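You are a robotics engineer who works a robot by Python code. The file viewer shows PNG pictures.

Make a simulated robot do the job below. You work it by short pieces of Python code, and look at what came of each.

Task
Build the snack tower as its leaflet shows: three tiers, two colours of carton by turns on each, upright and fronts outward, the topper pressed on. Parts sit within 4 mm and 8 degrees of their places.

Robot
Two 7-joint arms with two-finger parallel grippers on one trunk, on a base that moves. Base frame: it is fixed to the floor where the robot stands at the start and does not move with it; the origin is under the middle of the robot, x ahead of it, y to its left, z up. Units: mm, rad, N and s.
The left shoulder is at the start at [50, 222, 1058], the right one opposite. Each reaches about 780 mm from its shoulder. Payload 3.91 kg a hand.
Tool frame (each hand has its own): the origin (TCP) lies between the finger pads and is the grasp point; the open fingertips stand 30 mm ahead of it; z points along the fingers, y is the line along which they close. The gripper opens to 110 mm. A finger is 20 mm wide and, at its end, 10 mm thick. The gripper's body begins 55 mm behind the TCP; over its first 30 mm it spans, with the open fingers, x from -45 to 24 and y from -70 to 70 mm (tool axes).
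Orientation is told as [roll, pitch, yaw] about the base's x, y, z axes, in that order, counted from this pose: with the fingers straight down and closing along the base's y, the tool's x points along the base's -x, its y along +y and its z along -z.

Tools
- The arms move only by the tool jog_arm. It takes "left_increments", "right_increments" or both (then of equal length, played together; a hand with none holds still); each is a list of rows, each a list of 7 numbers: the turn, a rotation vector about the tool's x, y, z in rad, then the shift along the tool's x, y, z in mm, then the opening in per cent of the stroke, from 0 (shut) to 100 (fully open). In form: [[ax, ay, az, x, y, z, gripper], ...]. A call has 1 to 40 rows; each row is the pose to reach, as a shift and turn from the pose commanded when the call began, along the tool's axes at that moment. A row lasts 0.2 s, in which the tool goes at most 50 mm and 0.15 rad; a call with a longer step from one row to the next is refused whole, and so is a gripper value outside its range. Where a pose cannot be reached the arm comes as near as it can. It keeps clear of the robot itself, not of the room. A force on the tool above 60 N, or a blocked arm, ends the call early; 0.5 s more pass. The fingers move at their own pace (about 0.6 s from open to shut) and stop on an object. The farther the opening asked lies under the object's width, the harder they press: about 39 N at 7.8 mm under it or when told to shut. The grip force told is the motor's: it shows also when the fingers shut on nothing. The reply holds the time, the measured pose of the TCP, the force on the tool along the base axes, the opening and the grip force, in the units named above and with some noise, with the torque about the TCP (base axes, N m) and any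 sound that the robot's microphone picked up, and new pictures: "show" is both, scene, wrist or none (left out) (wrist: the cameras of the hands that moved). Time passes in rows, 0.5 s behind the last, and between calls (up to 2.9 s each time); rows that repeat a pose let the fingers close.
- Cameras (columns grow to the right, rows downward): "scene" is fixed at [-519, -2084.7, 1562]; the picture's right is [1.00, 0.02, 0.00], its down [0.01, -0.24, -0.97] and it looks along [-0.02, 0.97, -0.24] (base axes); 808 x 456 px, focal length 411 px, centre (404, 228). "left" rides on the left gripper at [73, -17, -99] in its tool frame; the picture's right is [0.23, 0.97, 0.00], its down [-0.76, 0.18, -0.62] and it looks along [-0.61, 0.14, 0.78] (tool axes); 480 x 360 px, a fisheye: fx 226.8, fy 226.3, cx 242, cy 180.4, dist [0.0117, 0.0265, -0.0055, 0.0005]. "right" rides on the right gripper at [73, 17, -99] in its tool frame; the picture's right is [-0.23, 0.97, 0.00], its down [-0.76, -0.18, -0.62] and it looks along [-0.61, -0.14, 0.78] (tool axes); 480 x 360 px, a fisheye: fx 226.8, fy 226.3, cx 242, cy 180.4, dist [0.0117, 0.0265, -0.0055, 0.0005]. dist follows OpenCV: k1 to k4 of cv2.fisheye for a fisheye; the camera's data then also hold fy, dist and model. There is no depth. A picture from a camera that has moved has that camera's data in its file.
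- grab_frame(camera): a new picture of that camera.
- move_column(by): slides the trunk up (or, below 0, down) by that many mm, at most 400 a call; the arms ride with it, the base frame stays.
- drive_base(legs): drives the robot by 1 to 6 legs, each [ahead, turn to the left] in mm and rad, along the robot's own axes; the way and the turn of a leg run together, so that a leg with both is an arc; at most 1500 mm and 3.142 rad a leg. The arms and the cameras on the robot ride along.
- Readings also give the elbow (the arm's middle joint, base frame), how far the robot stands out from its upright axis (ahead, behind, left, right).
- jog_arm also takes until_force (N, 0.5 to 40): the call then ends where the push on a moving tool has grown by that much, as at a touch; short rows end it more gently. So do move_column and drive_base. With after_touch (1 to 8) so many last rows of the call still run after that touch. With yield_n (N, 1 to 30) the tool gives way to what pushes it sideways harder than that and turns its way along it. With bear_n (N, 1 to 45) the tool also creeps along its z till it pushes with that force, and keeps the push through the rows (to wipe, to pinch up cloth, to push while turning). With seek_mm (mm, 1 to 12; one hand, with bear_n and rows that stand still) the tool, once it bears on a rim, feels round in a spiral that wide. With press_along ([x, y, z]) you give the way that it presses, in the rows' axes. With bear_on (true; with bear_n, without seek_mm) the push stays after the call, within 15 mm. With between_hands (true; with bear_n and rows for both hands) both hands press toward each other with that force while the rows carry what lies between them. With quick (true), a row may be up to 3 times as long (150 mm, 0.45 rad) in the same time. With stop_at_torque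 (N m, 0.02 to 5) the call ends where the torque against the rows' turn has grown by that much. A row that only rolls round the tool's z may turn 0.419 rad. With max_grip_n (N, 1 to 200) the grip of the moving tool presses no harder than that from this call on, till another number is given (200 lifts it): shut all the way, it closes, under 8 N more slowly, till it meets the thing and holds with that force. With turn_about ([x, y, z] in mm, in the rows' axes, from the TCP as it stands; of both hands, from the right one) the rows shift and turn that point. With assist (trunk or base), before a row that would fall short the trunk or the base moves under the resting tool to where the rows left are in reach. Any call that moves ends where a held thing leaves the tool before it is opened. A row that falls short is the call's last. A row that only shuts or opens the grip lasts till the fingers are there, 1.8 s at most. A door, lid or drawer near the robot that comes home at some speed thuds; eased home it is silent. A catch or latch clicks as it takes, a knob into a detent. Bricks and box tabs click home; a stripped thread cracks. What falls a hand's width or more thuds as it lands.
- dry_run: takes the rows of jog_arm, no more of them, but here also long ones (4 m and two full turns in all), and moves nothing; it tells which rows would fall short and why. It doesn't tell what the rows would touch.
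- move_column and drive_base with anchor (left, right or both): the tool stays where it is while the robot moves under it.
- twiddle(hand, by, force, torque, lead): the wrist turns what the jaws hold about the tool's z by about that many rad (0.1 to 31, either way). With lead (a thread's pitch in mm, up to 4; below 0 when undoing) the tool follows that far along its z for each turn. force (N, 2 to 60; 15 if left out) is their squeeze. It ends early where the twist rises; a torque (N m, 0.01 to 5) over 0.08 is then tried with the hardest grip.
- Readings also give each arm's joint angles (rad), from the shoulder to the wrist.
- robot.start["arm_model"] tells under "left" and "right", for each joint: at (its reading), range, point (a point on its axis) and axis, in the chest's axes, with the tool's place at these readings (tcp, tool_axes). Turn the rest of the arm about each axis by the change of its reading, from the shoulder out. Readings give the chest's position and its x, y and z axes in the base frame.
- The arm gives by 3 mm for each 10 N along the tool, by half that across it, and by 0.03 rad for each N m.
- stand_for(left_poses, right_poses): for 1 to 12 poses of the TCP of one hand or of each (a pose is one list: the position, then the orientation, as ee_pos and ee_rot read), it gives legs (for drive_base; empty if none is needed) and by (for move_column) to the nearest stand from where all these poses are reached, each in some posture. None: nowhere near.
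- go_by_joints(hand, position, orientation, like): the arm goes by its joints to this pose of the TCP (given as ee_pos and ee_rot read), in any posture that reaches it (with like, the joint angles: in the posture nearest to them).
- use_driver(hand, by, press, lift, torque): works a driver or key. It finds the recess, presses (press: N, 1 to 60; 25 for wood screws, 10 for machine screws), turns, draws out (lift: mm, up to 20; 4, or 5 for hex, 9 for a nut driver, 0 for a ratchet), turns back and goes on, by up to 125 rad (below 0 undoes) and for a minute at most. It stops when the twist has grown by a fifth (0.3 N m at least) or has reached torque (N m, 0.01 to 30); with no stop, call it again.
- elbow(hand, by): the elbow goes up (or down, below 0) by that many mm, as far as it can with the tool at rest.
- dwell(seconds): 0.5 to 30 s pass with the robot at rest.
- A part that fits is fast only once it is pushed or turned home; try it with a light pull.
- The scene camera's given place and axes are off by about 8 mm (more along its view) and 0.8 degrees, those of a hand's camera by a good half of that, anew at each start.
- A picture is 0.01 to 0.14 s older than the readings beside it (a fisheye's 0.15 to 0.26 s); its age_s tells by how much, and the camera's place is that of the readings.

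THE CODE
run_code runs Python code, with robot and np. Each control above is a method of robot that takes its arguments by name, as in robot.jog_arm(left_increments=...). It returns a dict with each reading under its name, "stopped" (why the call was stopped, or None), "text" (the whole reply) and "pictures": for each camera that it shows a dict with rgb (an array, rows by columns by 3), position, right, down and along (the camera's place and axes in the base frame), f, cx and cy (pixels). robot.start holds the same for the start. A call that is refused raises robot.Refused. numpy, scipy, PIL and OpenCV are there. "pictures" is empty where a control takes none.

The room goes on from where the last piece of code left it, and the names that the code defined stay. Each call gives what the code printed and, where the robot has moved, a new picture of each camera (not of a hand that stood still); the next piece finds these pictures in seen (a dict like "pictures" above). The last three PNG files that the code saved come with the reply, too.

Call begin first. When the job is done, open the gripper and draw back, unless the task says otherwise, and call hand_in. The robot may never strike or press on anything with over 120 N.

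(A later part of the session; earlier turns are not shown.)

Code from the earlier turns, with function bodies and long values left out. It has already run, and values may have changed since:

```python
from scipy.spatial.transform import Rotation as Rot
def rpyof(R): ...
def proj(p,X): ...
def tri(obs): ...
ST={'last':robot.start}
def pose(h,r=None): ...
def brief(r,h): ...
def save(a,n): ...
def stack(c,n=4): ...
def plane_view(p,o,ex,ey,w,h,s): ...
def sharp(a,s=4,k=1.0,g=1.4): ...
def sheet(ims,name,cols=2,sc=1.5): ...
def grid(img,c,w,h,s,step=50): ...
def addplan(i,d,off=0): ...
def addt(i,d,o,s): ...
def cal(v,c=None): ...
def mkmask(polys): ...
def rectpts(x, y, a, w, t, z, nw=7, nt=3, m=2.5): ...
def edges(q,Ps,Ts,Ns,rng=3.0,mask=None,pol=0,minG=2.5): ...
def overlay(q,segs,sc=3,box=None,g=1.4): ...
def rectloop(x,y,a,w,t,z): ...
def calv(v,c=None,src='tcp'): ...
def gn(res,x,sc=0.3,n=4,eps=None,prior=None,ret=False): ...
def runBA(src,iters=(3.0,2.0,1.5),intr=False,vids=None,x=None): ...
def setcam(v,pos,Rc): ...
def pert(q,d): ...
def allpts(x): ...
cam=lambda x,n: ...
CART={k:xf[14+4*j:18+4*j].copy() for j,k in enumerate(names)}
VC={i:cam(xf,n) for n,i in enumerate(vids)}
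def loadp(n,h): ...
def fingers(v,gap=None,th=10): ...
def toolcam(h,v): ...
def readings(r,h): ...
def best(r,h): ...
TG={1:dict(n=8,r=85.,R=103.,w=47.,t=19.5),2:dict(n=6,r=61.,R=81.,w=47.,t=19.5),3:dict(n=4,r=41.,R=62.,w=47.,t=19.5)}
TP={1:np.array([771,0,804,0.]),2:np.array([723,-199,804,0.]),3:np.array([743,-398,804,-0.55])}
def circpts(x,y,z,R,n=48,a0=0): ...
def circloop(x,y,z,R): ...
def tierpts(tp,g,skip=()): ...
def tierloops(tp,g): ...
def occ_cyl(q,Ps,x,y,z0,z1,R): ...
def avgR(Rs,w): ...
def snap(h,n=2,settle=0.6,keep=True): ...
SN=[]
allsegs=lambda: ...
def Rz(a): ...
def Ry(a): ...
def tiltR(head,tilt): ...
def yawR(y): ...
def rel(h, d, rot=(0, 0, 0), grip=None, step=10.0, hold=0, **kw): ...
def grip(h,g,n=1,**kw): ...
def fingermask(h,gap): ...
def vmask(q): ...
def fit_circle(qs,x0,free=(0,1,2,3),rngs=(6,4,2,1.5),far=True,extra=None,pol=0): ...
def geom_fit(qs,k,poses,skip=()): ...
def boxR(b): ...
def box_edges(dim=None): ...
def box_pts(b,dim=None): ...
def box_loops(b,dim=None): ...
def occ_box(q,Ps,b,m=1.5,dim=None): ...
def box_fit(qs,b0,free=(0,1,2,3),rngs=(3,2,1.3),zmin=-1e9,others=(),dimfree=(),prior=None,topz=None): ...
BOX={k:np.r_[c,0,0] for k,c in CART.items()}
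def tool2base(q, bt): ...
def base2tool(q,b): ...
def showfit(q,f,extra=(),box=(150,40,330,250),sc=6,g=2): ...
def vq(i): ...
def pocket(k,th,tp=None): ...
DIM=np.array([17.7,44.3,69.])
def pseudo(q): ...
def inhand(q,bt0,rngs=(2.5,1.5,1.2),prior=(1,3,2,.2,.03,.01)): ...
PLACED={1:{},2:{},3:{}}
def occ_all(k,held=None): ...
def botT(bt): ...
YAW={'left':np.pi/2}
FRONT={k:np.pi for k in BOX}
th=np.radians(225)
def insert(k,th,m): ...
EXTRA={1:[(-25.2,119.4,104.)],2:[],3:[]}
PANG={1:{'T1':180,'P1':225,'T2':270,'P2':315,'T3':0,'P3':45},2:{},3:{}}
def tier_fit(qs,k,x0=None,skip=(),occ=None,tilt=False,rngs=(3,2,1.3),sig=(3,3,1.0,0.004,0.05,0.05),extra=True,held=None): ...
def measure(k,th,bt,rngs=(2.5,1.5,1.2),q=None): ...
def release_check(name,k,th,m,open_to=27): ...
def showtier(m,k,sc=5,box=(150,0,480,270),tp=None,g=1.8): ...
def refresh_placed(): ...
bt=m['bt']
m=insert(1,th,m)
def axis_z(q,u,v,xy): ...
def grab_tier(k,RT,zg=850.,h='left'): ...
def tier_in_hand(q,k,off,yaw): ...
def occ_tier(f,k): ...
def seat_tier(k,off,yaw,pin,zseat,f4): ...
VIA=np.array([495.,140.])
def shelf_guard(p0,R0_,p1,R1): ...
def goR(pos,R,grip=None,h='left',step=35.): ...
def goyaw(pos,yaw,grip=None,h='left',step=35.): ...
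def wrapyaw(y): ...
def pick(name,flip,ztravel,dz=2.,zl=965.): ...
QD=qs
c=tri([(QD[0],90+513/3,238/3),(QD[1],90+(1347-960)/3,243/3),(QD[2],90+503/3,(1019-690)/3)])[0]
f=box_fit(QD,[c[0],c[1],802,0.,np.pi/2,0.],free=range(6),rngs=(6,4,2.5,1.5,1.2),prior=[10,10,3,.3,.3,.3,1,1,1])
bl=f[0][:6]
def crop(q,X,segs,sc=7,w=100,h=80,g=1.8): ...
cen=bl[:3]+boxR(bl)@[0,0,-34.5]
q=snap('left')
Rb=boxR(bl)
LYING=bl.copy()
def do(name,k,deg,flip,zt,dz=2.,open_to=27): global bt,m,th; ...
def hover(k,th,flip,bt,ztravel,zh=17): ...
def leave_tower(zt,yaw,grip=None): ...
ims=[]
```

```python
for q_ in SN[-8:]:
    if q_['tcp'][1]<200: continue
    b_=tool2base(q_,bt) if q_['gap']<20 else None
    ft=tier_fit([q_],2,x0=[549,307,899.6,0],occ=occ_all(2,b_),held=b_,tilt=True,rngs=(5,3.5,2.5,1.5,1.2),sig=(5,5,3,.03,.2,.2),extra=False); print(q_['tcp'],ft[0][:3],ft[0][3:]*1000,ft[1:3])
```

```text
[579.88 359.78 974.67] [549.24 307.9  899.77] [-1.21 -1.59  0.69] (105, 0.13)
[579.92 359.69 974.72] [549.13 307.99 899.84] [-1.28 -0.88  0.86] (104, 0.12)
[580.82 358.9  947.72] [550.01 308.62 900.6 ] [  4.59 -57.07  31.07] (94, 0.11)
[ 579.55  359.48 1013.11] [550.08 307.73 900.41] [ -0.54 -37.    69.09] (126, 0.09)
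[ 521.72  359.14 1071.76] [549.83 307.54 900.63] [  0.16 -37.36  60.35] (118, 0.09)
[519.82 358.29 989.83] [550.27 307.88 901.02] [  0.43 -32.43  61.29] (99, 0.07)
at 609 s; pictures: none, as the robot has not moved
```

```python
import inspect
TILT={1:np.zeros(2),2:np.array([-0.035,0.062]),3:np.zeros(2)}
def tier_fit(qs,k,x0=None,skip=(),occ=None,tilt=False,rngs=(3,2,1.3),sig=(3,3,1.0,0.004,0.05,0.05),extra=True,held=None,t0=(0.,0.)):
    g=TG[k]; x=np.r_[TP[k] if x0 is None else np.array(x0[:4],float),np.array(t0,float)]; free=[0,1,2,3]+([4,5] if tilt else []); xi=x.copy(); nr=72; EX=EXTRA[k] if extra else []
    CA=list(PANG[k].values()) if extra else []
    def pts(x):
        parts=[tierpts([0,0,0,x[3]],g),circpts(0,0,0,g['R'],n=nr)]+[circpts(0,0,dz,R_,n=nr) for dz,R_,_ in EX]
        if extra:
            parts.append(circpts(0,0,53.5,15,n=24))
            for a in np.radians(CA)+x[3]: parts.append(rectpts(g['r']*np.cos(a),g['r']*np.sin(a),a,DIM[1],DIM[0],48.7,nw=5,nt=3))
        Rt=Rot.from_rotvec([x[4],x[5],0]).as_matrix()
        return [(a@Rt.T+x[:3],b@Rt.T,c@Rt.T) for a,b,c in parts]
    for rng in rngs:
        parts=pts(x); M=[]; WW=[]; px,py=x[0]+x[5]*65,x[1]-x[4]*65
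        for q in qs:
            mk=vmask(q); ms=[]; ws=[]
            for j,p_ in enumerate(parts):
                if j<2+len(EX):
                    mm=edges(q,*p_,rng,mk,pol=(1,-1,0,0,0)[j],minG=4 if j==0 else 5); w=1.
                    if j>=2: mm[0][:]&=~occ_cyl(q,p_[0],x[0],x[1],x[2]-25,x[2],EX[j-2][2])
                    mm[0][:]&=~occ_cyl(q,p_[0],(x[0]+px)/2,(x[1]+py)/2,x[2],x[2]+56,18)&~occ_cyl(q,p_[0],px,py,x[2]+54,x[2]+78,8)
                    if occ: mm[0][:]&=~occ(q,p_[0])
                else:
                    mm=edges(q,*p_,rng+0.7,mk,minG=5); w=0.45 if j==2+len(EX) else 0.3
                    mm[0][:]&=~occ_cyl(q,p_[0],px,py,x[2]+54,x[2]+78,8)
                    if held is not None: mm[0][:]&=~occ_box(q,p_[0],held,2.5)
                ms.append(mm); ws.append(np.full(len(p_[0]),w))
            M.append([np.concatenate([a[i] for a in ms]) for i in range(4)]); WW.append(np.concatenate(ws))
        def res(y):
            xx=x.copy(); xx[free]=y; Ps=np.vstack([p[0] for p in pts(xx)])
            return np.concatenate([np.sum((proj(q,Ps[m[0]])-m[1][m[0]])*m[2][m[0]],1)*w[m[0]] for q,m,w in zip(qs,M,WW)])
        x[free],sd=gn(res,x[free],n=2,sc=0.25,ret=True,prior=(xi[free],np.array(sig)[free]))
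    ee=res(x[free]); return x,len(ee),round(float(np.median(np.abs(ee))),2),sd,M,float(np.sum(1/(1+(ee/0.25)**2)))
def tfit(q,k,held=None,rngs=(3.5,2.5,1.5,1.2)):
    out=[]
    for t0 in ([TILT[k],np.zeros(2)] if np.linalg.norm(TILT[k])>0.012 else [np.zeros(2)]):
        x0=TP[k]+[t0[1]*18,-t0[0]*18,np.linalg.norm(t0)*14,0]
        out.append(tier_fit([q],k,x0=x0,occ=occ_all(k,held),held=held,tilt=True,t0=t0,rngs=rngs,sig=(3,3,1.5,0.006,.03,.03)))
    ft=max(out,key=lambda f:f[5]); TILT[k]=ft[0][4:6].copy(); return ft
def pocket_t(k,th,x):
    a=x[3]+th; Rt=Rot.from_rotvec([x[4],x[5],0]).as_matrix(); return np.r_[x[:3]+Rt@[TG[k]['r']*np.cos(a),TG[k]['r']*np.sin(a),0],a],Rt
def measure(k,th,bt,rngs=(3.5,2.5,1.5,1.2),q=None):
    q=q or snap('left'); b=tool2base(q,bt); ft=tfit(q,k,b,rngs); pk,Rt=pocket_t(k,th,ft[0])
    bot=b[:3]+boxR(b)@[0,0,-DIM[2]]; e=pk[:3]-bot; e[:2]-=Rt[:2,2]*6; ey=(pk[3]-b[3]+np.pi/2)%np.pi-np.pi/2
    print(' err',e,'yaw %.0f'%(ey*1000),'| tier',ft[0][:3],np.round(ft[0][3:]*1000),ft[1],ft[2],'F',q['F'])
    return dict(q=q,bt=bt,b=b,ft=ft,e=e,ey=ey,pk=pk)
def release_check(name,k,th,m,open_to=27):
    r=grip('left',open_to); r=rel('left',[0,0,30],step=6); assert r['stopped'] is None
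    r=rel('left',[0,0,35],step=15)
    PANG[k][name]=round(np.degrees(th)); refresh_placed(); BOX.pop(name,None)
    q=snap('left'); ft=tfit(q,k,rngs=(5,3.5,2.5,1.5,1.2)); pk,Rt=pocket_t(k,th,ft[0]); b0=np.r_[pk[:3]+Rt[:,2]*48.7,pk[3],ft[0][4:6]]
    f=box_fit([q],b0,zmin=pk[2]+3,others=[b for kk in PLACED for n_,b in PLACED[kk].items() if n_!=name])
    print(' placed',name,'off',f[0][:3]-b0[:3],'yaw %.0f'%((f[0][3]-pk[3])*1000),f[1:3],'tier',ft[0][:3],np.round(ft[0][3:]*1000),ft[1:3])
    TP[k][3]=ft[0][3]
    return overlay(q,box_loops(f[0][:6]),sc=2,box=(0,0,480,260),g=1.4)
TP[2]=np.array([549.1,307.2,899.7,-0.001]); TP[1][:3]=[549.1,307.2,819.6]; refresh_placed()
bt=m['bt']; r=rel('left',[0,0,80],step=15)
th=np.radians(240); m=hover(2,th,False,bt,1072); m=insert(2,th,m); assert m['e'][2]>18
ims=[release_check('R1',2,th,m)]; sheet(ims,'a.png',sc=1,cols=1)
```

```text
err [ -1.9    0.89 -93.8 ] yaw 4 | tier [550.69 307.78 900.94] [ -1. -41.  61.] 139 0.1 F [0.14, 0.22, -0.06]
 bottoms [array([ 0.9 ,  0.25, 70.74]), array([-0.3 ,  0.38, 71.94]), array([ 0.42,  0.21, 71.21])]
 err [  1.51  -1.22 -18.55] yaw 3 | tier [549.91 307.25 900.69] [ -2. -42.  59.] 99 0.11 F [-0.24, 0.11, 0.19]
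 err [ 0.21 -0.02 -4.18] yaw 3 | tier [549.97 308.17 900.91] [ -2. -40.  59.] 92 0.11 F [0.07, 0.3, -0.29]
 err [-0.16  0.18 19.45] yaw 1 | tier [548.78 307.04 900.16] [ -4. -16.  12.] 84 0.12 F [0.08, 0.48, 0.0]
 placed R1 off [-0.2  -0.11 -0.79] yaw -3 (50, 0.15) tier [549.2  306.86 900.08] [-3. -6. -3.] (118, 0.08)
at 631 s; pictures: scene, left, a.png
```

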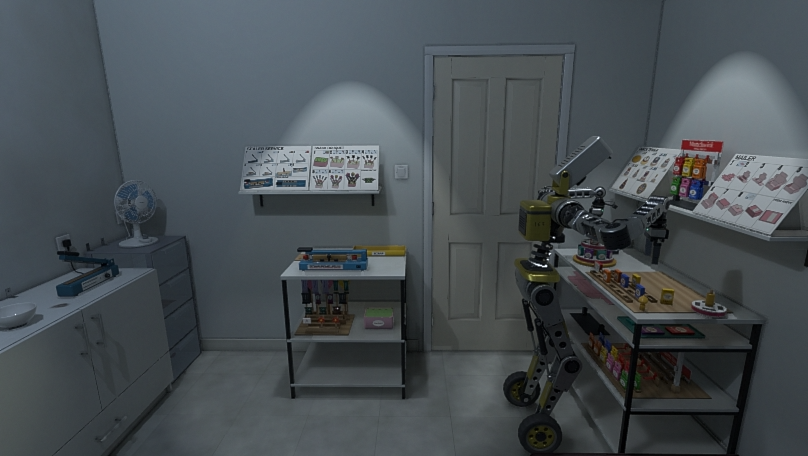

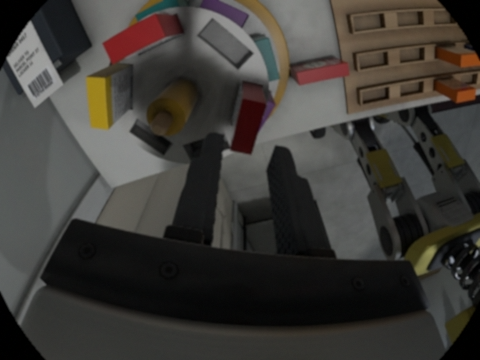

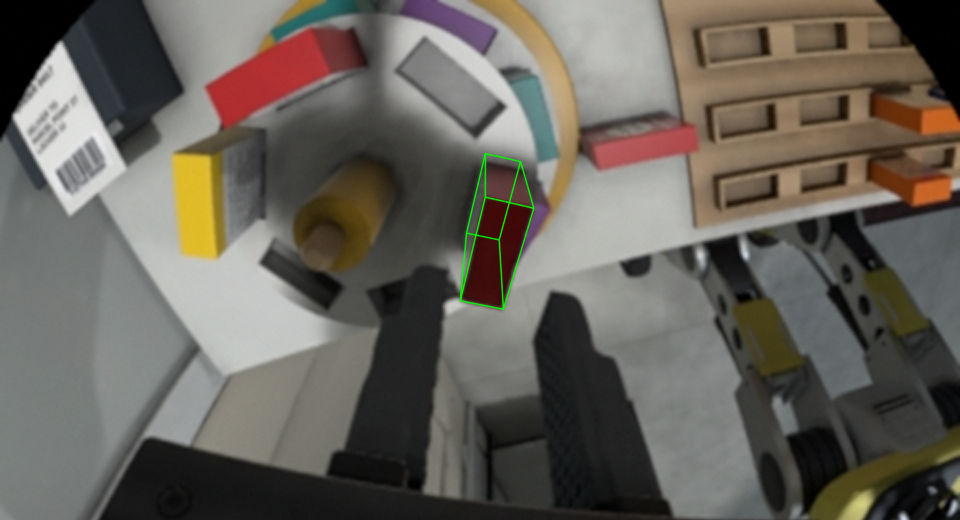

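```python
def insert(k,th,m):
    bt=m['bt']
    for it in range(6):
        assert np.linalg.norm(m['e'][:2])<6 and m['ft'][1]>20 and m['ft'][2]<0.3 and abs(m['ey'])<0.1
        if it>0 and np.linalg.norm(m['e'][:2])<0.65 and abs(m['ey'])<0.012: break
        r=rel('left',np.r_[m['e'][:2]*(1 if it==0 else 0.8),m['e'][2]+3.5 if it==0 else 0],rot=[0,0,m['ey'] if abs(m['ey'])>0.008 else 0],step=5); assert r['stopped'] is None
        m=measure(k,th,bt)
    r=rel('left',np.r_[m['e'][:2]*0.5,m['e'][2]-20],step=1.2,until_force=3.)
    m=measure(k,th,bt); return m
ims=[do('Y1',2,180,False,1072)]; sheet(ims,'a.png',sc=1,cols=1)
```

```text
Y1 seen [ 1.29 -0.44  0.63 -0.02] (49, 0.15)
 in hand [-0.83  0.65  0.67] [-0.4   0.49 69.67] (31, 0.17) expected z 0.2
 err [  -1.22    0.3  -102.68] yaw -3 | tier [548.62 306.64 899.54] [-6. -5.  3.] 148 0.07 F [-0.24, -0.04, -0.34]
 bottoms [array([-0.4 ,  0.49, 69.67]), array([-0.64,  0.43, 69.23]), array([-0.4 ,  0.14, 69.11])]
 err [ -0.26   0.61 -17.95] yaw -2 | tier [548.14 306.58 899.98] [-4. -3.  5.] 120 0.11 F [0.18, 0.23, -0.13]
 err [ 0.7  -0.28 -3.27] yaw -3 | tier [548.32 306.4  899.88] [-5. -3.  7.] 113 0.13 F [0.4, 0.13, -0.54]
 err [-0.5  -0.28 -3.23] yaw -3 | tier [547.48 305.59 899.43] [-6. -3.  6.] 120 0.12 F [-0.16, 0.1, 0.05]
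 err [ 0.39  0.17 19.36] yaw -2 | tier [547.82 306.41 899.36] [-4. -1.  4.] 94 0.14 F [-0.23, -0.29, -0.31]
 placed Y1 off [-0.38  0.02 -0.74] yaw -1 (46, 0.18) tier [548.64 306.91 899.63] [-7.  0.  5.] (133, 0.1)
at 666 s; pictures: scene, left, a.png
```

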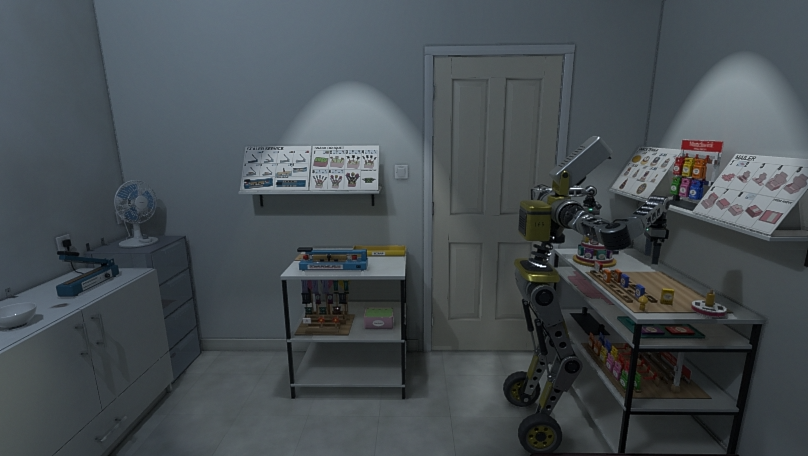

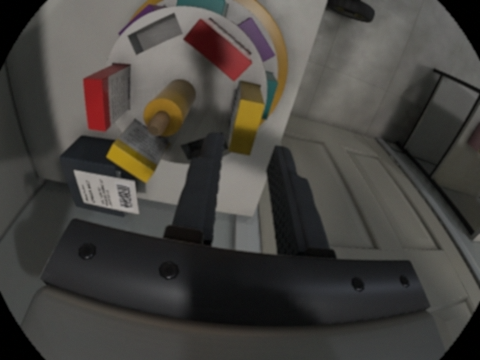

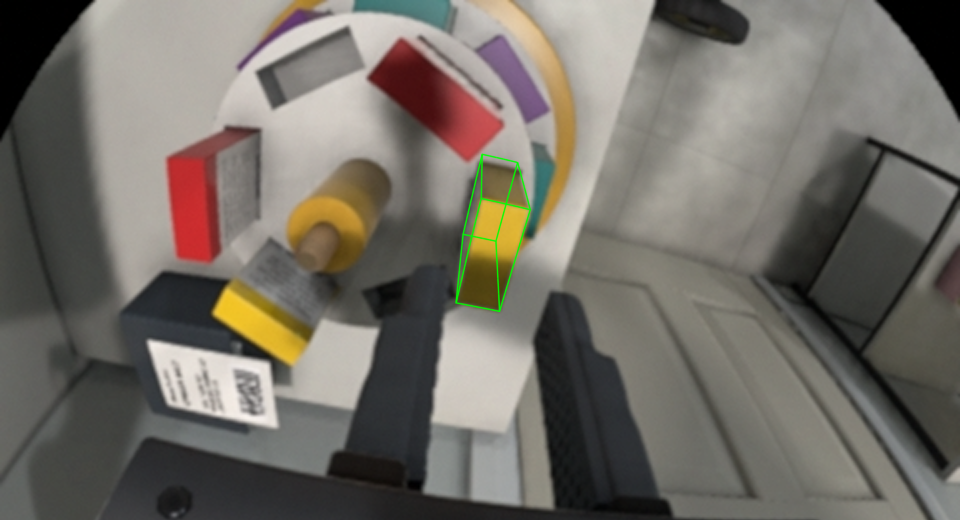

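```python
leave_tower(1072,np.pi/2,34)
cen=LYING[:3]+boxR(LYING)@[0,0,-27]
goyaw([cen[0],cen[1]-10,930],np.pi/2,grip=34)
q=snap('left'); f=box_fit([q],LYING,free=(0,1,3),prior=[3,3,1,.05,.02,.02,1,1,1]); print(f[0][:6]-LYING,f[1:3]); assert np.linalg.norm(f[0][:2]-LYING[:2])<3
cen=f[0][:3]+boxR(f[0])@[0,0,-27]; e=np.r_[cen[:2],826.]-q['tcp']
r=rel('left',[e[0],e[1],-10],rot=[0,0,-0.012]); r=rel('left',[0,0,e[2]+10],step=5,until_force=3.5); brief(r,'left'); assert r['stopped'] is None
r=grip('left',0,max_grip_n=18); brief(r,'left'); assert 16<r['left_finger_gap']<19.5
zg=r['left_ee_pos'][2]
r=rel('left',[0,-6,12],step=3); assert r['stopped'] is None
r=rel('left',[0,-25,25],step=6); assert r['stopped'] is None
goyaw([620,0,865],np.pi/2,step=12); q=snap('left'); print(q['gap'])
r=rel('left',[0,0,zg+3-865-6],step=2,until_force=3); brief(r,'left')
r=grip('left',36); r=rel('left',[0,0,70],step=10); brief(r,'left')
q=snap('left'); f=box_fit([q],[620,-27,805,0,np.pi/2,0],free=(0,1,2,3),rngs=(5,3,2,1.3),prior=[5,5,2,.1,.02,.02,1,1,1]); print(f[:3]); LY2=f[0][:6]
save(showfit(q,f,sc=4,g=1.5),'a.png')
```

```text
[1.98 0.31 0.   0.01 0.   0.  ] (65, 0.18)
left pos [505.8, 146.8, 823.0] rot [-0.001, 0.004, 1.558] F [0.2, 0.0, 0.1] gap 37.3 gf 0.2 stop None | 
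left pos [505.7, 146.9, 823.1] rot [-0.001, 0.004, 1.558] F [-0.9, -0.2, 0.1] gap 17.3 gf 15.3 stop None | 
17.3
left pos [618.5, -0.7, 829.7] rot [-0.003, -0.003, 1.565] F [-0.9, -0.6, 0.6] gap 17.3 gf 15.0 stop stopped in row 21 (left hand): the force on the tool changed by as much as was asked; the commanded pose now lies on the row's line, as far along as the tool got | 
left pos [617.4, -0.3, 899.1] rot [-0.003, -0.003, 1.565] F [-0.4, -1.0, 0.0] gap 39.4 gf 0.2 stop None | 
(array([619.53, -27.93, 805.75,  -0.  ,   1.57,   0.  ,  17.7 ,  44.3 ,  69.  ]), 52, 0.19)
at 691 s; pictures: scene, left, a.png
```

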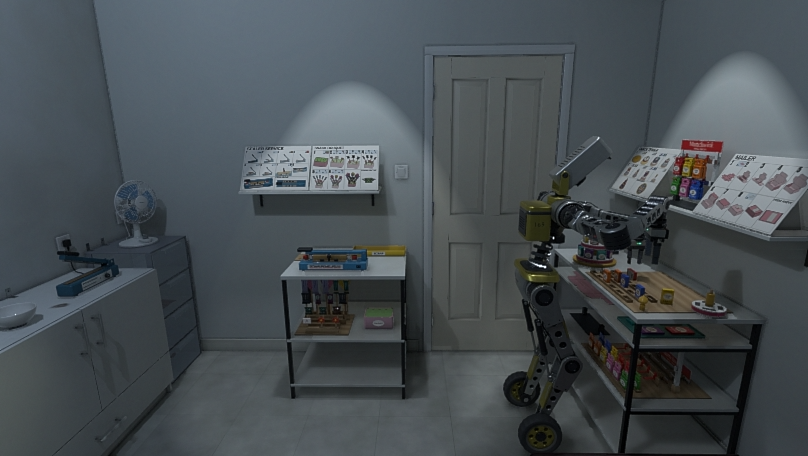

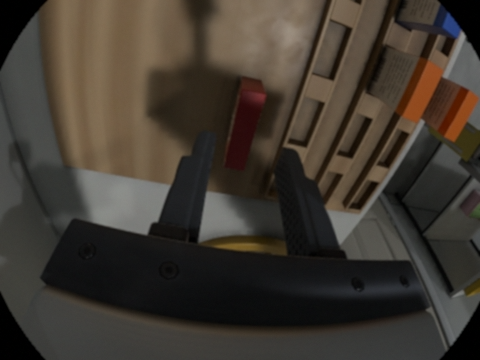

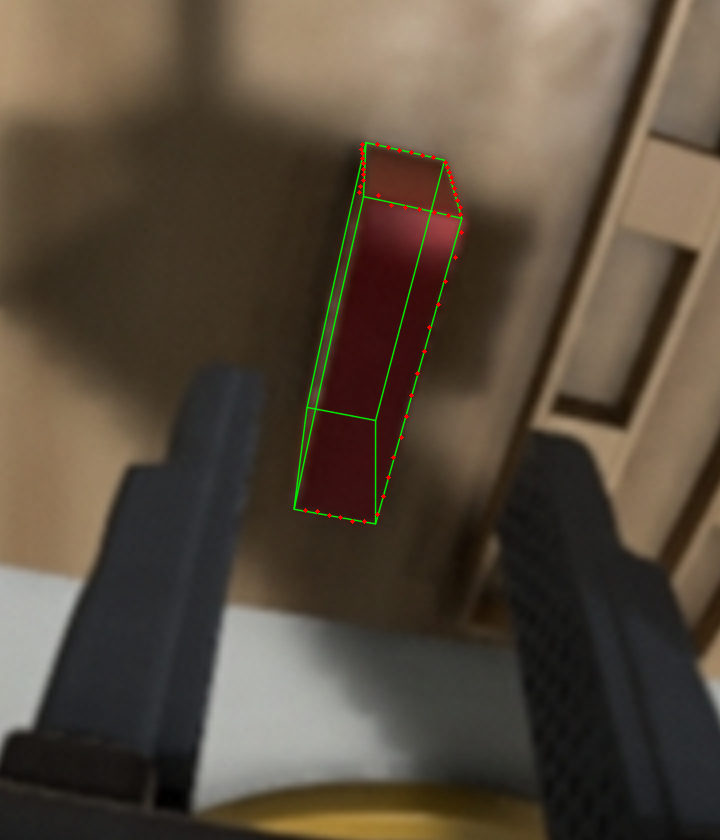

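```python
def Rx(a): return Rot.from_rotvec([a,0,0]).as_matrix()
e=np.r_[LY2[0],LY2[1]+34,829.]-q['tcp']
r=rel('left',[e[0],e[1],-15]); r=rel('left',[0,0,e[2]+15],step=5,until_force=3.5); assert r['stopped'] is None
r=grip('left',0,max_grip_n=18); assert 16<r['left_finger_gap']<19.5
r=rel('left',[0,0,15],step=4); assert r['stopped'] is None
r=rel('left',[5,-115,0],step=12); assert r['stopped'] is None
r=rel('left',[0,0,-20],step=2,until_force=3); brief(r,'left')
r=grip('left',36); r=rel('left',[0,0,70],step=10)
q=snap('left'); f=box_fit([q],LY2+[5,-115,0,0,0,0],free=(0,1,2,3),rngs=(5,3,2,1.3),prior=[5,5,1,.1,.02,.02,1,1,1]); print(f[:3]); LY3=f[0][:6]
RA=Rx(-np.pi/4)@yawR(np.pi/2); gA=np.array([LY3[0],LY3[1]+35+21,825.])
goR(gA-RA[:,2]*55+[0,0,12],RA); print(ST['last']['left_elbow'],ST['last']['left_joint angles'])
q=snap('left'); f=box_fit([q],LY3,free=(0,1,2,3),prior=[3,3,1,.05,.02,.02,1,1,1]); print(f[:3]); save(showfit(q,f,sc=4,g=1.5),'a.png')
```

```text
left pos [624.2, -111.5, 827.1] rot [-0.001, -0.003, 1.571] F [0.2, -0.2, -0.1] gap 17.5 gf 15.1 stop stopped in row 10 (left hand): the force on the tool changed by as much as was asked; the commanded pose now lies on the row's line, as far along as the tool got | 
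(array([ 624.87, -143.88,  805.7 ,    0.02,    1.57,    0.  ,   17.7 ,   44.3 ,   69.  ]), 61, 0.2)
[370.9, 218.5, 1042.4] [0.918, 0.604, -1.061, 1.257, -1.367, 1.147, -1.23]
(array([ 624.95, -144.9 ,  806.47,    0.04,    1.57,    0.  ,   17.7 ,   44.3 ,   69.  ]), 59, 0.16)
at 708 s; pictures: scene, left, a.png
```

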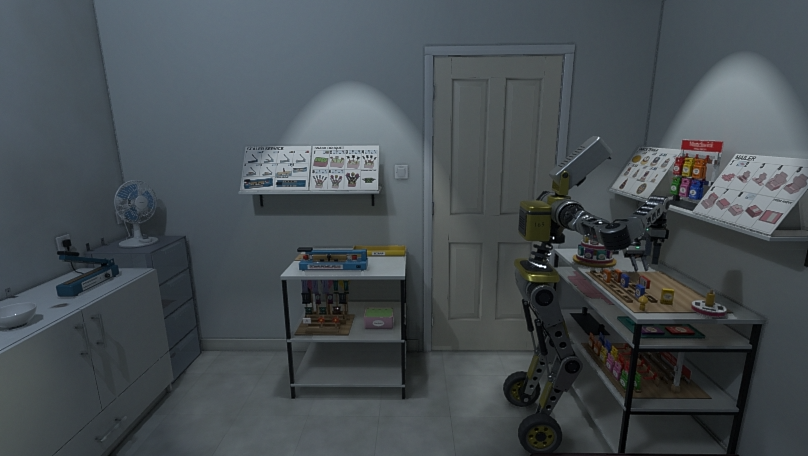

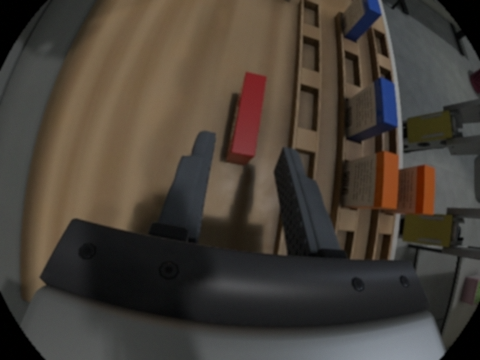

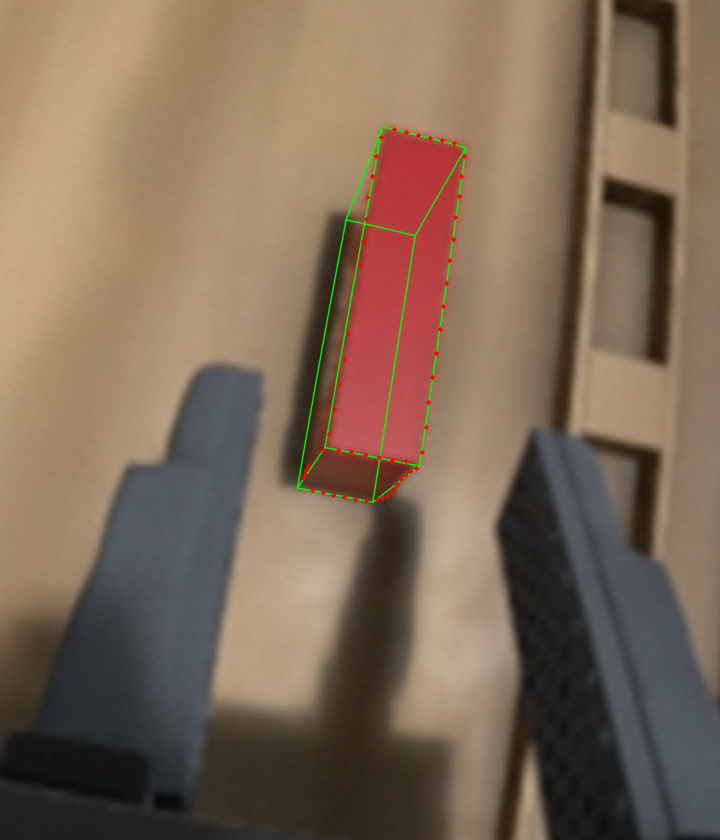

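```python
e=gA-q['tcp']; z_=RA[:,2]; lat=e-z_*(e@z_)
r=rel('left',lat+z_*10); r=rel('left',e-lat-z_*10,step=5,until_force=3.5); brief(r,'left'); assert r['stopped'] is None
r=grip('left',0,max_grip_n=18); assert 16<r['left_finger_gap']<19.5
q=snap('left'); R_at=q['R']; p_at=q['tcp']
r=rel('left',[0,0,15],step=4); assert r['stopped'] is None
r=rel('left',[0,0,55],step=10); assert r['stopped'] is None
RC=Rx(np.pi/2)@R_at
goR([625,-20,895],RC,step=10)
q=snap('left'); print(q['gap'],q['tcp'],rpyof(q['R']),ST['last']['left_elbow'])
Rrel=R_at.T@boxR(LY3)@Rx(np.pi); trel=R_at.T@(LY3[:3]+boxR(LY3)@[0,0,-69]-p_at)
b0=tool2base(q,(trel,Rrel)); print(b0)
f=box_fit([q],b0,free=range(6),prior=[1,3,3,.02,.03,.01,1,1,1]); print(f[:3]); save(np.hstack([showfit(q,f,sc=4,g=1.5)]),'a.png')
```

```text
left pos [621.8, -90.1, 823.0] rot [-0.004, 0.784, 1.564] F [0.2, 0.2, -1.0] gap 39.4 gf 0.0 stop None | 
17.5 [624.7  -20.68 896.97] [ 0.   -0.79  1.56] [451.8, 56.7, 1127.4]
[627.29  -3.69 912.09  -0.03   0.    -0.  ]
(array([627.57,  -4.49, 910.57,  -0.02,  -0.  ,  -0.  ,  17.7 ,  44.3 ,  69.  ]), 9, 0.05)
at 720 s; pictures: scene, left, a.png
```

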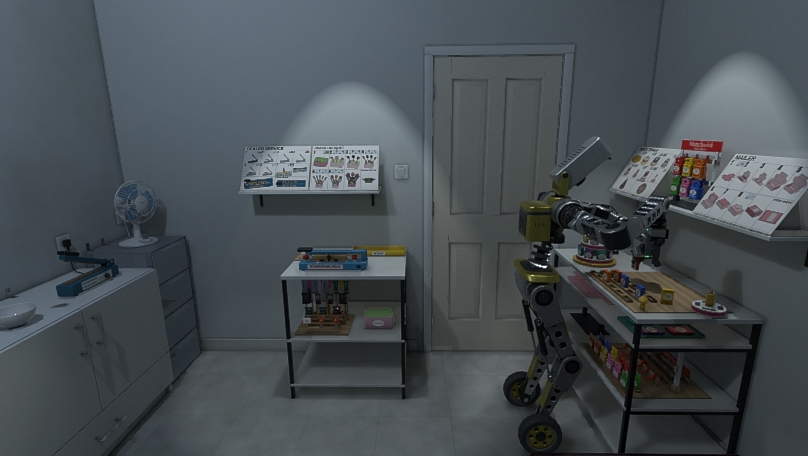

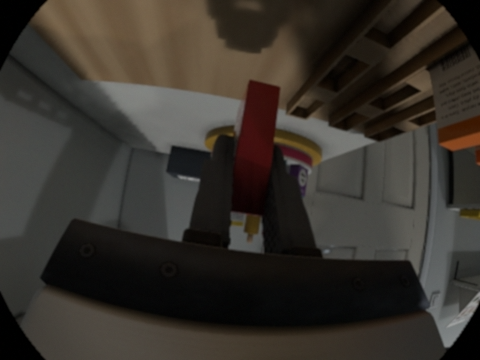

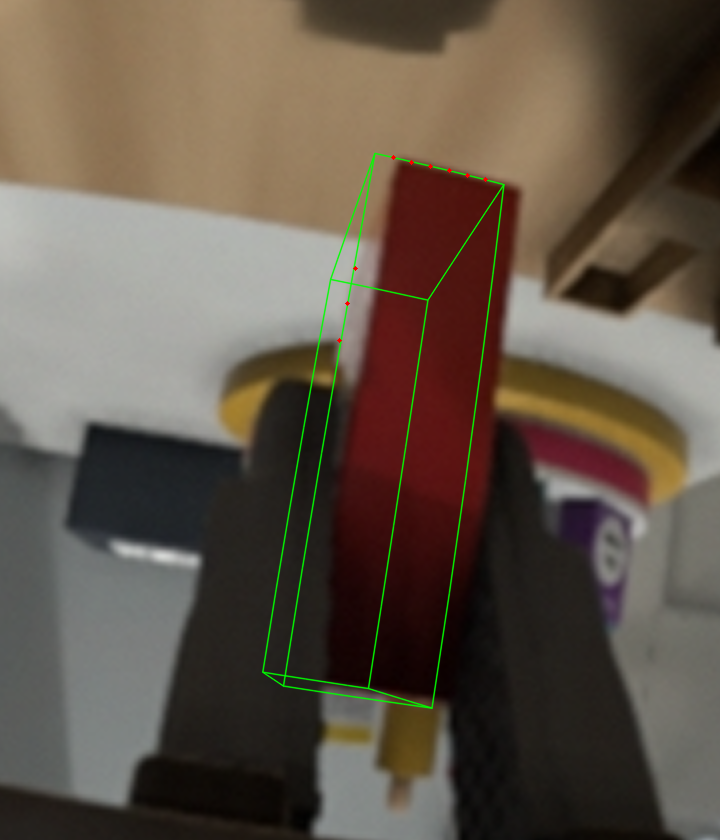

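```python
r=rel('left',[0,0,-45],step=5,until_force=3); assert r['stopped'] is None
r=rel('left',[0,0,-20],step=1.5,until_force=3); brief(r,'left')
r=grip('left',38); r=rel('left',-RC[:,2]*55+[0,0,25],step=8); assert r['stopped'] is None
goR([620,-10,925],yawR(np.pi/2))
q=snap('left'); f=box_fit([q],[625,-4,852.5,0,0,0],free=range(6),rngs=(5,3,2,1.3),prior=[5,5,1.5,.1,.03,.03,1,1,1]); print(f[:3]); BOX['R3']=np.r_[f[0][:2],852.7,f[0][3],0,0]
goyaw([600,-5,925],np.pi); q2=snap('left'); cen=BOX['R3'][:3]-[0,0,34.5]
save(np.hstack([showfit(q,f,sc=4,g=1.5)[:720],sharp(plane_view(q2,cen+[8.85,0,0],[0,1,0],[0,0,-1],60,90,8),10,g=2.2).clip(0,255)]),'a.png')
```

```text
left pos [624.7, -21.2, 841.1] rot [0.002, -0.788, 1.563] F [0.5, 0.7, -0.3] gap 17.5 gf 15.3 stop stopped in row 10 (left hand): the force on the tool changed by as much as was asked; the commanded pose now lies on the row's line, as far along as the tool got | 
(array([624.42,  -5.55, 852.58,  -0.  ,  -0.  ,  -0.01,  17.7 ,  44.3 ,  69.  ]), 52, 0.14)
at 734 s; pictures: scene, left, a.png
```

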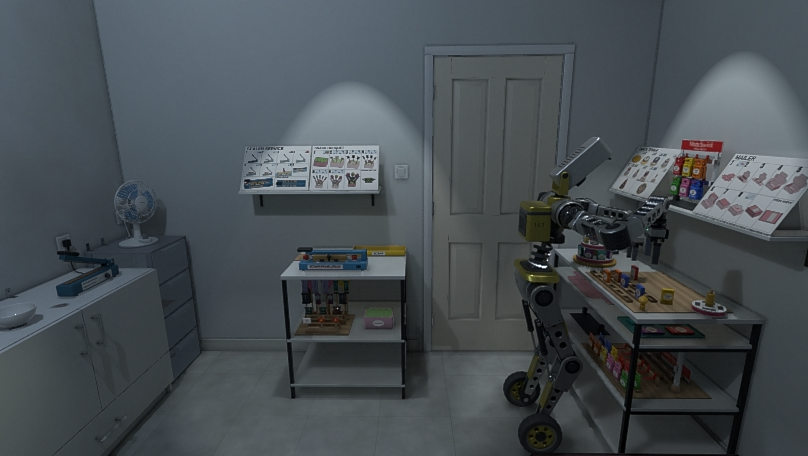

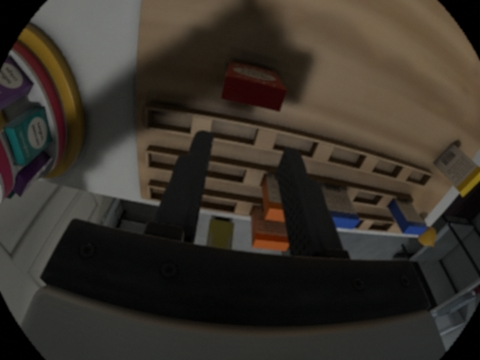

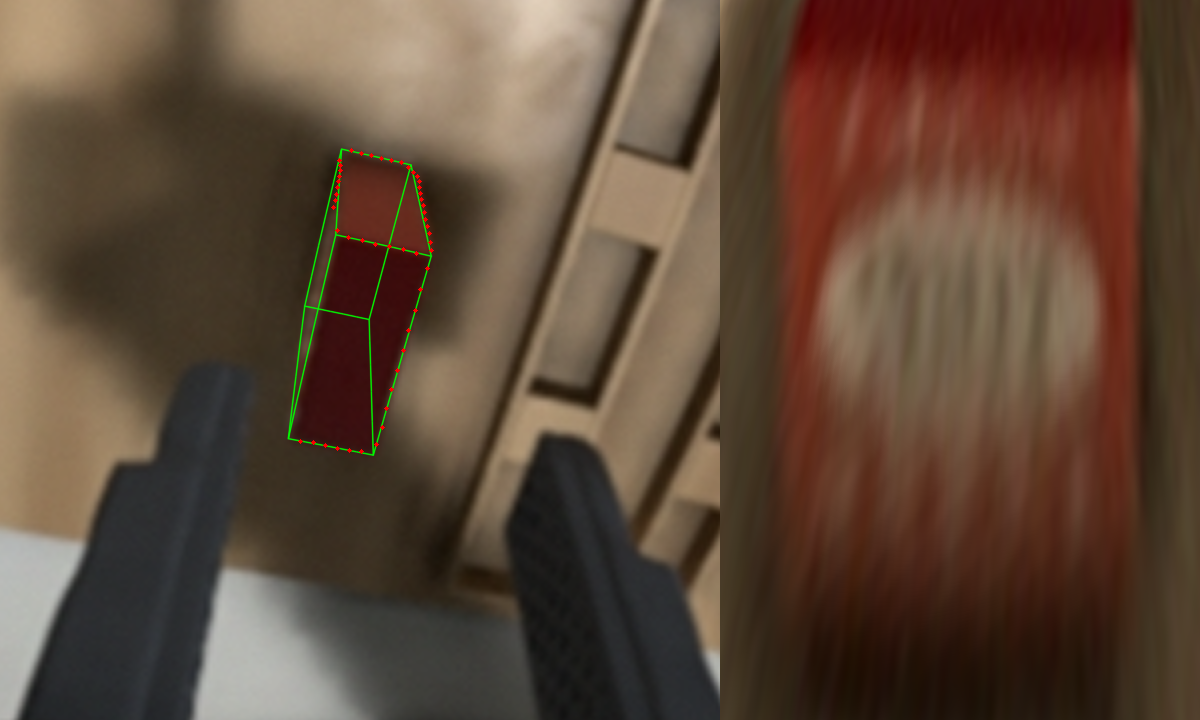

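```python
goyaw([550,10,915],0.3); q2=snap('left',n=3)
a_=sharp(plane_view(q2,cen-[8.85,0,0],[0,-1,0],[0,0,-1],60,90,8),10,g=2.0).clip(0,255)
b_=sharp(plane_view(vq(3),np.r_[CART['Y2'][:2],818.3]-[8.85,0,0],[0,-1,0],[0,0,-1],60,90,8),10,g=1.5).clip(0,255)
save(np.hstack([a_,b_]),'a.png')
```

```text
at 740 s; pictures: scene, left, a.png
```

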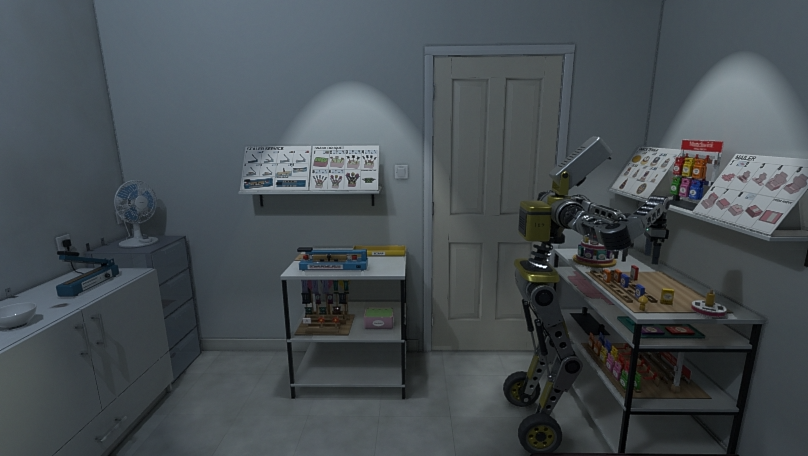

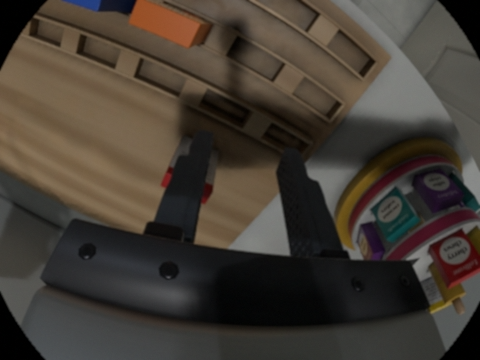

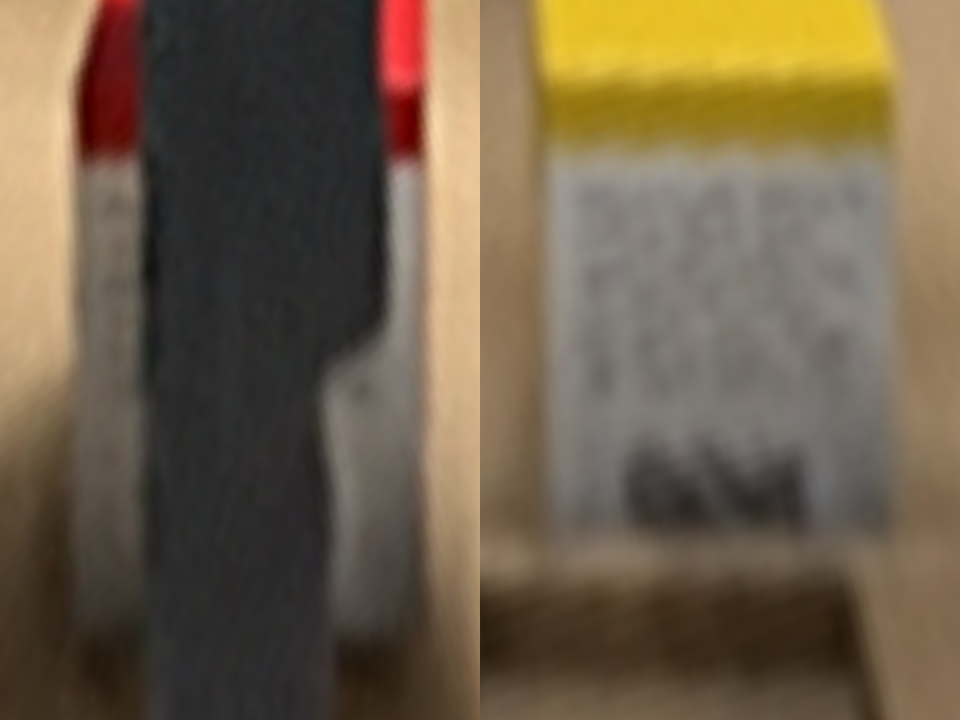

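```python
FRONT['R3']=0.
goyaw([550,0,945],4.0)
ims=[do('R3',2,120,False,1072)]; sheet(ims,'a.png',sc=1,cols=1)
```

```text
R3 seen [-0.58 -1.63 -0.68 -0.01] (54, 0.13)
 in hand [-2.49  0.56  2.04] [-2.26  0.68 71.04] (34, 0.11) expected z 1.7
 err [   1.11   -0.45 -103.59] yaw -4 | tier [548.46 307.74 899.46] [-4.  1.  4.] 141 0.08 F [-0.34, -0.26, -0.61]
 bottoms [array([-2.26,  0.68, 71.04]), array([-2.16,  0.68, 71.29]), array([-1.84,  0.66, 70.69])]
 err [ -1.14  -0.99 -14.17] yaw -6 | tier [548.27 307.3  899.57] [-6.  3.  6.] 111 0.11 F [0.25, -0.01, -0.2]
 err [-0.24  0.23 -3.12] yaw -8 | tier [548.31 306.98 900.22] [-9.  5.  7.] 108 0.1 F [-0.05, 0.12, -0.14]
 err [-0.53 -0.2  20.26] yaw -9 | tier [548.7  307.82 900.28] [-9.  5.  7.] 84 0.12 F [0.14, 0.11, -0.3]
 placed R3 off [ 1.36  1.02 -2.72] yaw 1 (48, 0.16) tier [549.02 307.54 899.9 ] [-7.  3.  6.] (126, 0.08)
at 783 s; pictures: scene, left, a.png
```

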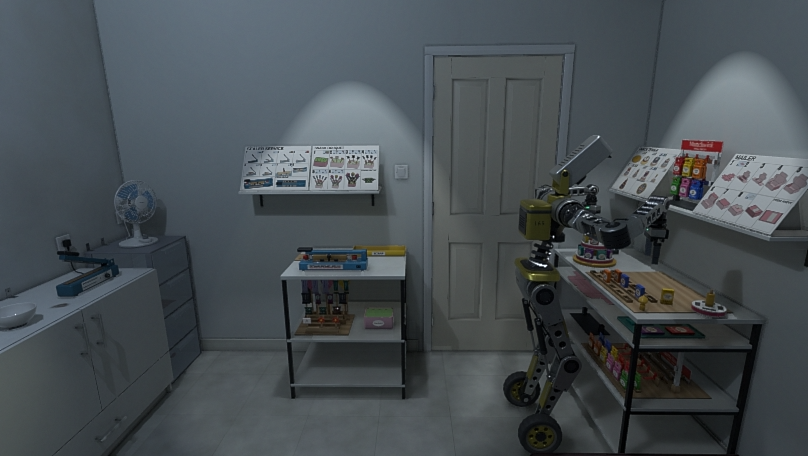

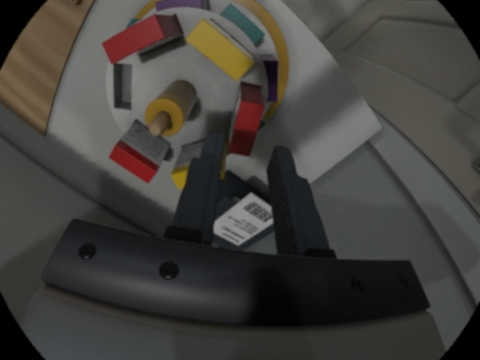

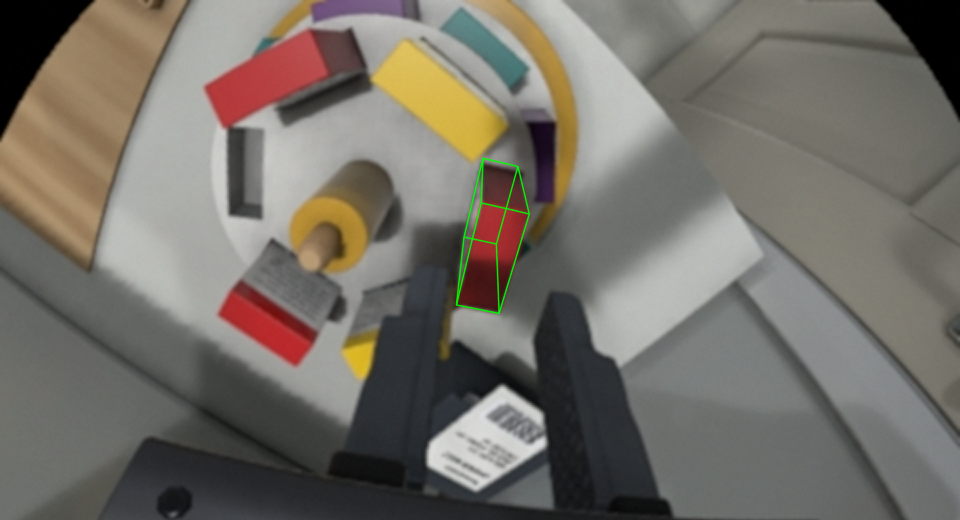

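```python
leave_tower(1072,np.pi/2,34); goyaw([440,180,1040],np.pi/2)
YAW['right']=-0.3
goyaw([470,-380,990],-0.3,h='right',grip=100); QTOP=[snap('right')]
b=BOX['Y3']; yw=b[3]-np.pi/2
goyaw([b[0],b[1],b[2]+55],yw,h='right',grip=34)
q=snap('right'); f=box_fit([q],b,prior=[3,3,.6,.05,.05,.05,1,1,1]); print(f[0][:4]-b[:4],f[1:3]); assert np.linalg.norm(f[0][:2]-b[:2])<4
im=showfit(q,f,sc=4,g=1.5)
e=np.r_[f[0][:2],b[2]+2]-q['tcp']
r=rel('right',[e[0],e[1],-15]); r=rel('right',[0,0,e[2]+15],step=5,until_force=3.5); assert r['stopped'] is None
r=grip('right',0,max_grip_n=16); brief(r,'right'); assert 16<r['right_finger_gap']<19.5
r=rel('right',[0,0,25],step=5); assert r['stopped'] is None
goyaw([640,-230,885],-0.9,h='right',step=15); goyaw([615,-110,880],-np.pi/2,h='right',step=15)
r=rel('right',[0,0,-32],step=2,until_force=3); brief(r,'right')
r=grip('right',34); r=rel('right',[0,0,60],step=8); assert r['stopped'] is None
q=snap('right'); f=box_fit([q],[615,-110,852.7,0,0,0],rngs=(5,3,2,1.3),prior=[5,5,.6,.05,.05,.05,1,1,1]); print(f[:3]); BOX['Y3']=np.r_[f[0][:2],852.7,f[0][3],0,0]; FRONT['Y3']=np.pi
save(np.hstack([im,showfit(q,f,sc=4,g=1.5)]),'a.png')
goyaw([500,-380,960],-1.6,h='right',grip=100); QTOP.append(snap('right'))
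goyaw([430,-470,960],-0.9,h='right'); QTOP.append(snap('right'))
goyaw([400,-520,1040],-0.3,h='right')
sheet([crop(q,[467,-372,815],[],sc=8,w=70,h=90,g=1.6) for q in QTOP+[VC[13],VC[14],VC[18]]],'b.png',cols=3,sc=1)
```

```text
[ 2.1  -0.49 -0.15  0.01] (55, 0.19)
right pos [609.4, -323.5, 855.5] rot [0.004, 0.0, -0.282] F [-0.2, 0.5, -0.5] gap 17.4 gf 13.7 stop None | 
right pos [614.6, -106.1, 882.3] rot [-0.001, 0.0, -1.566] F [-0.3, -0.2, 0.4] gap 17.0 gf 15.2 stop stopped in row 2 (right hand): the force on the tool changed by as much as was asked; the commanded pose now lies on the row's line, as far along as the tool got | 
(array([ 614.97, -109.95,  852.9 ,   -0.  ,    0.  ,    0.  ,   17.7 ,   44.3 ,   69.  ]), 55, 0.17)
at 811 s; pictures: scene, right, left, a.png, b.png
```

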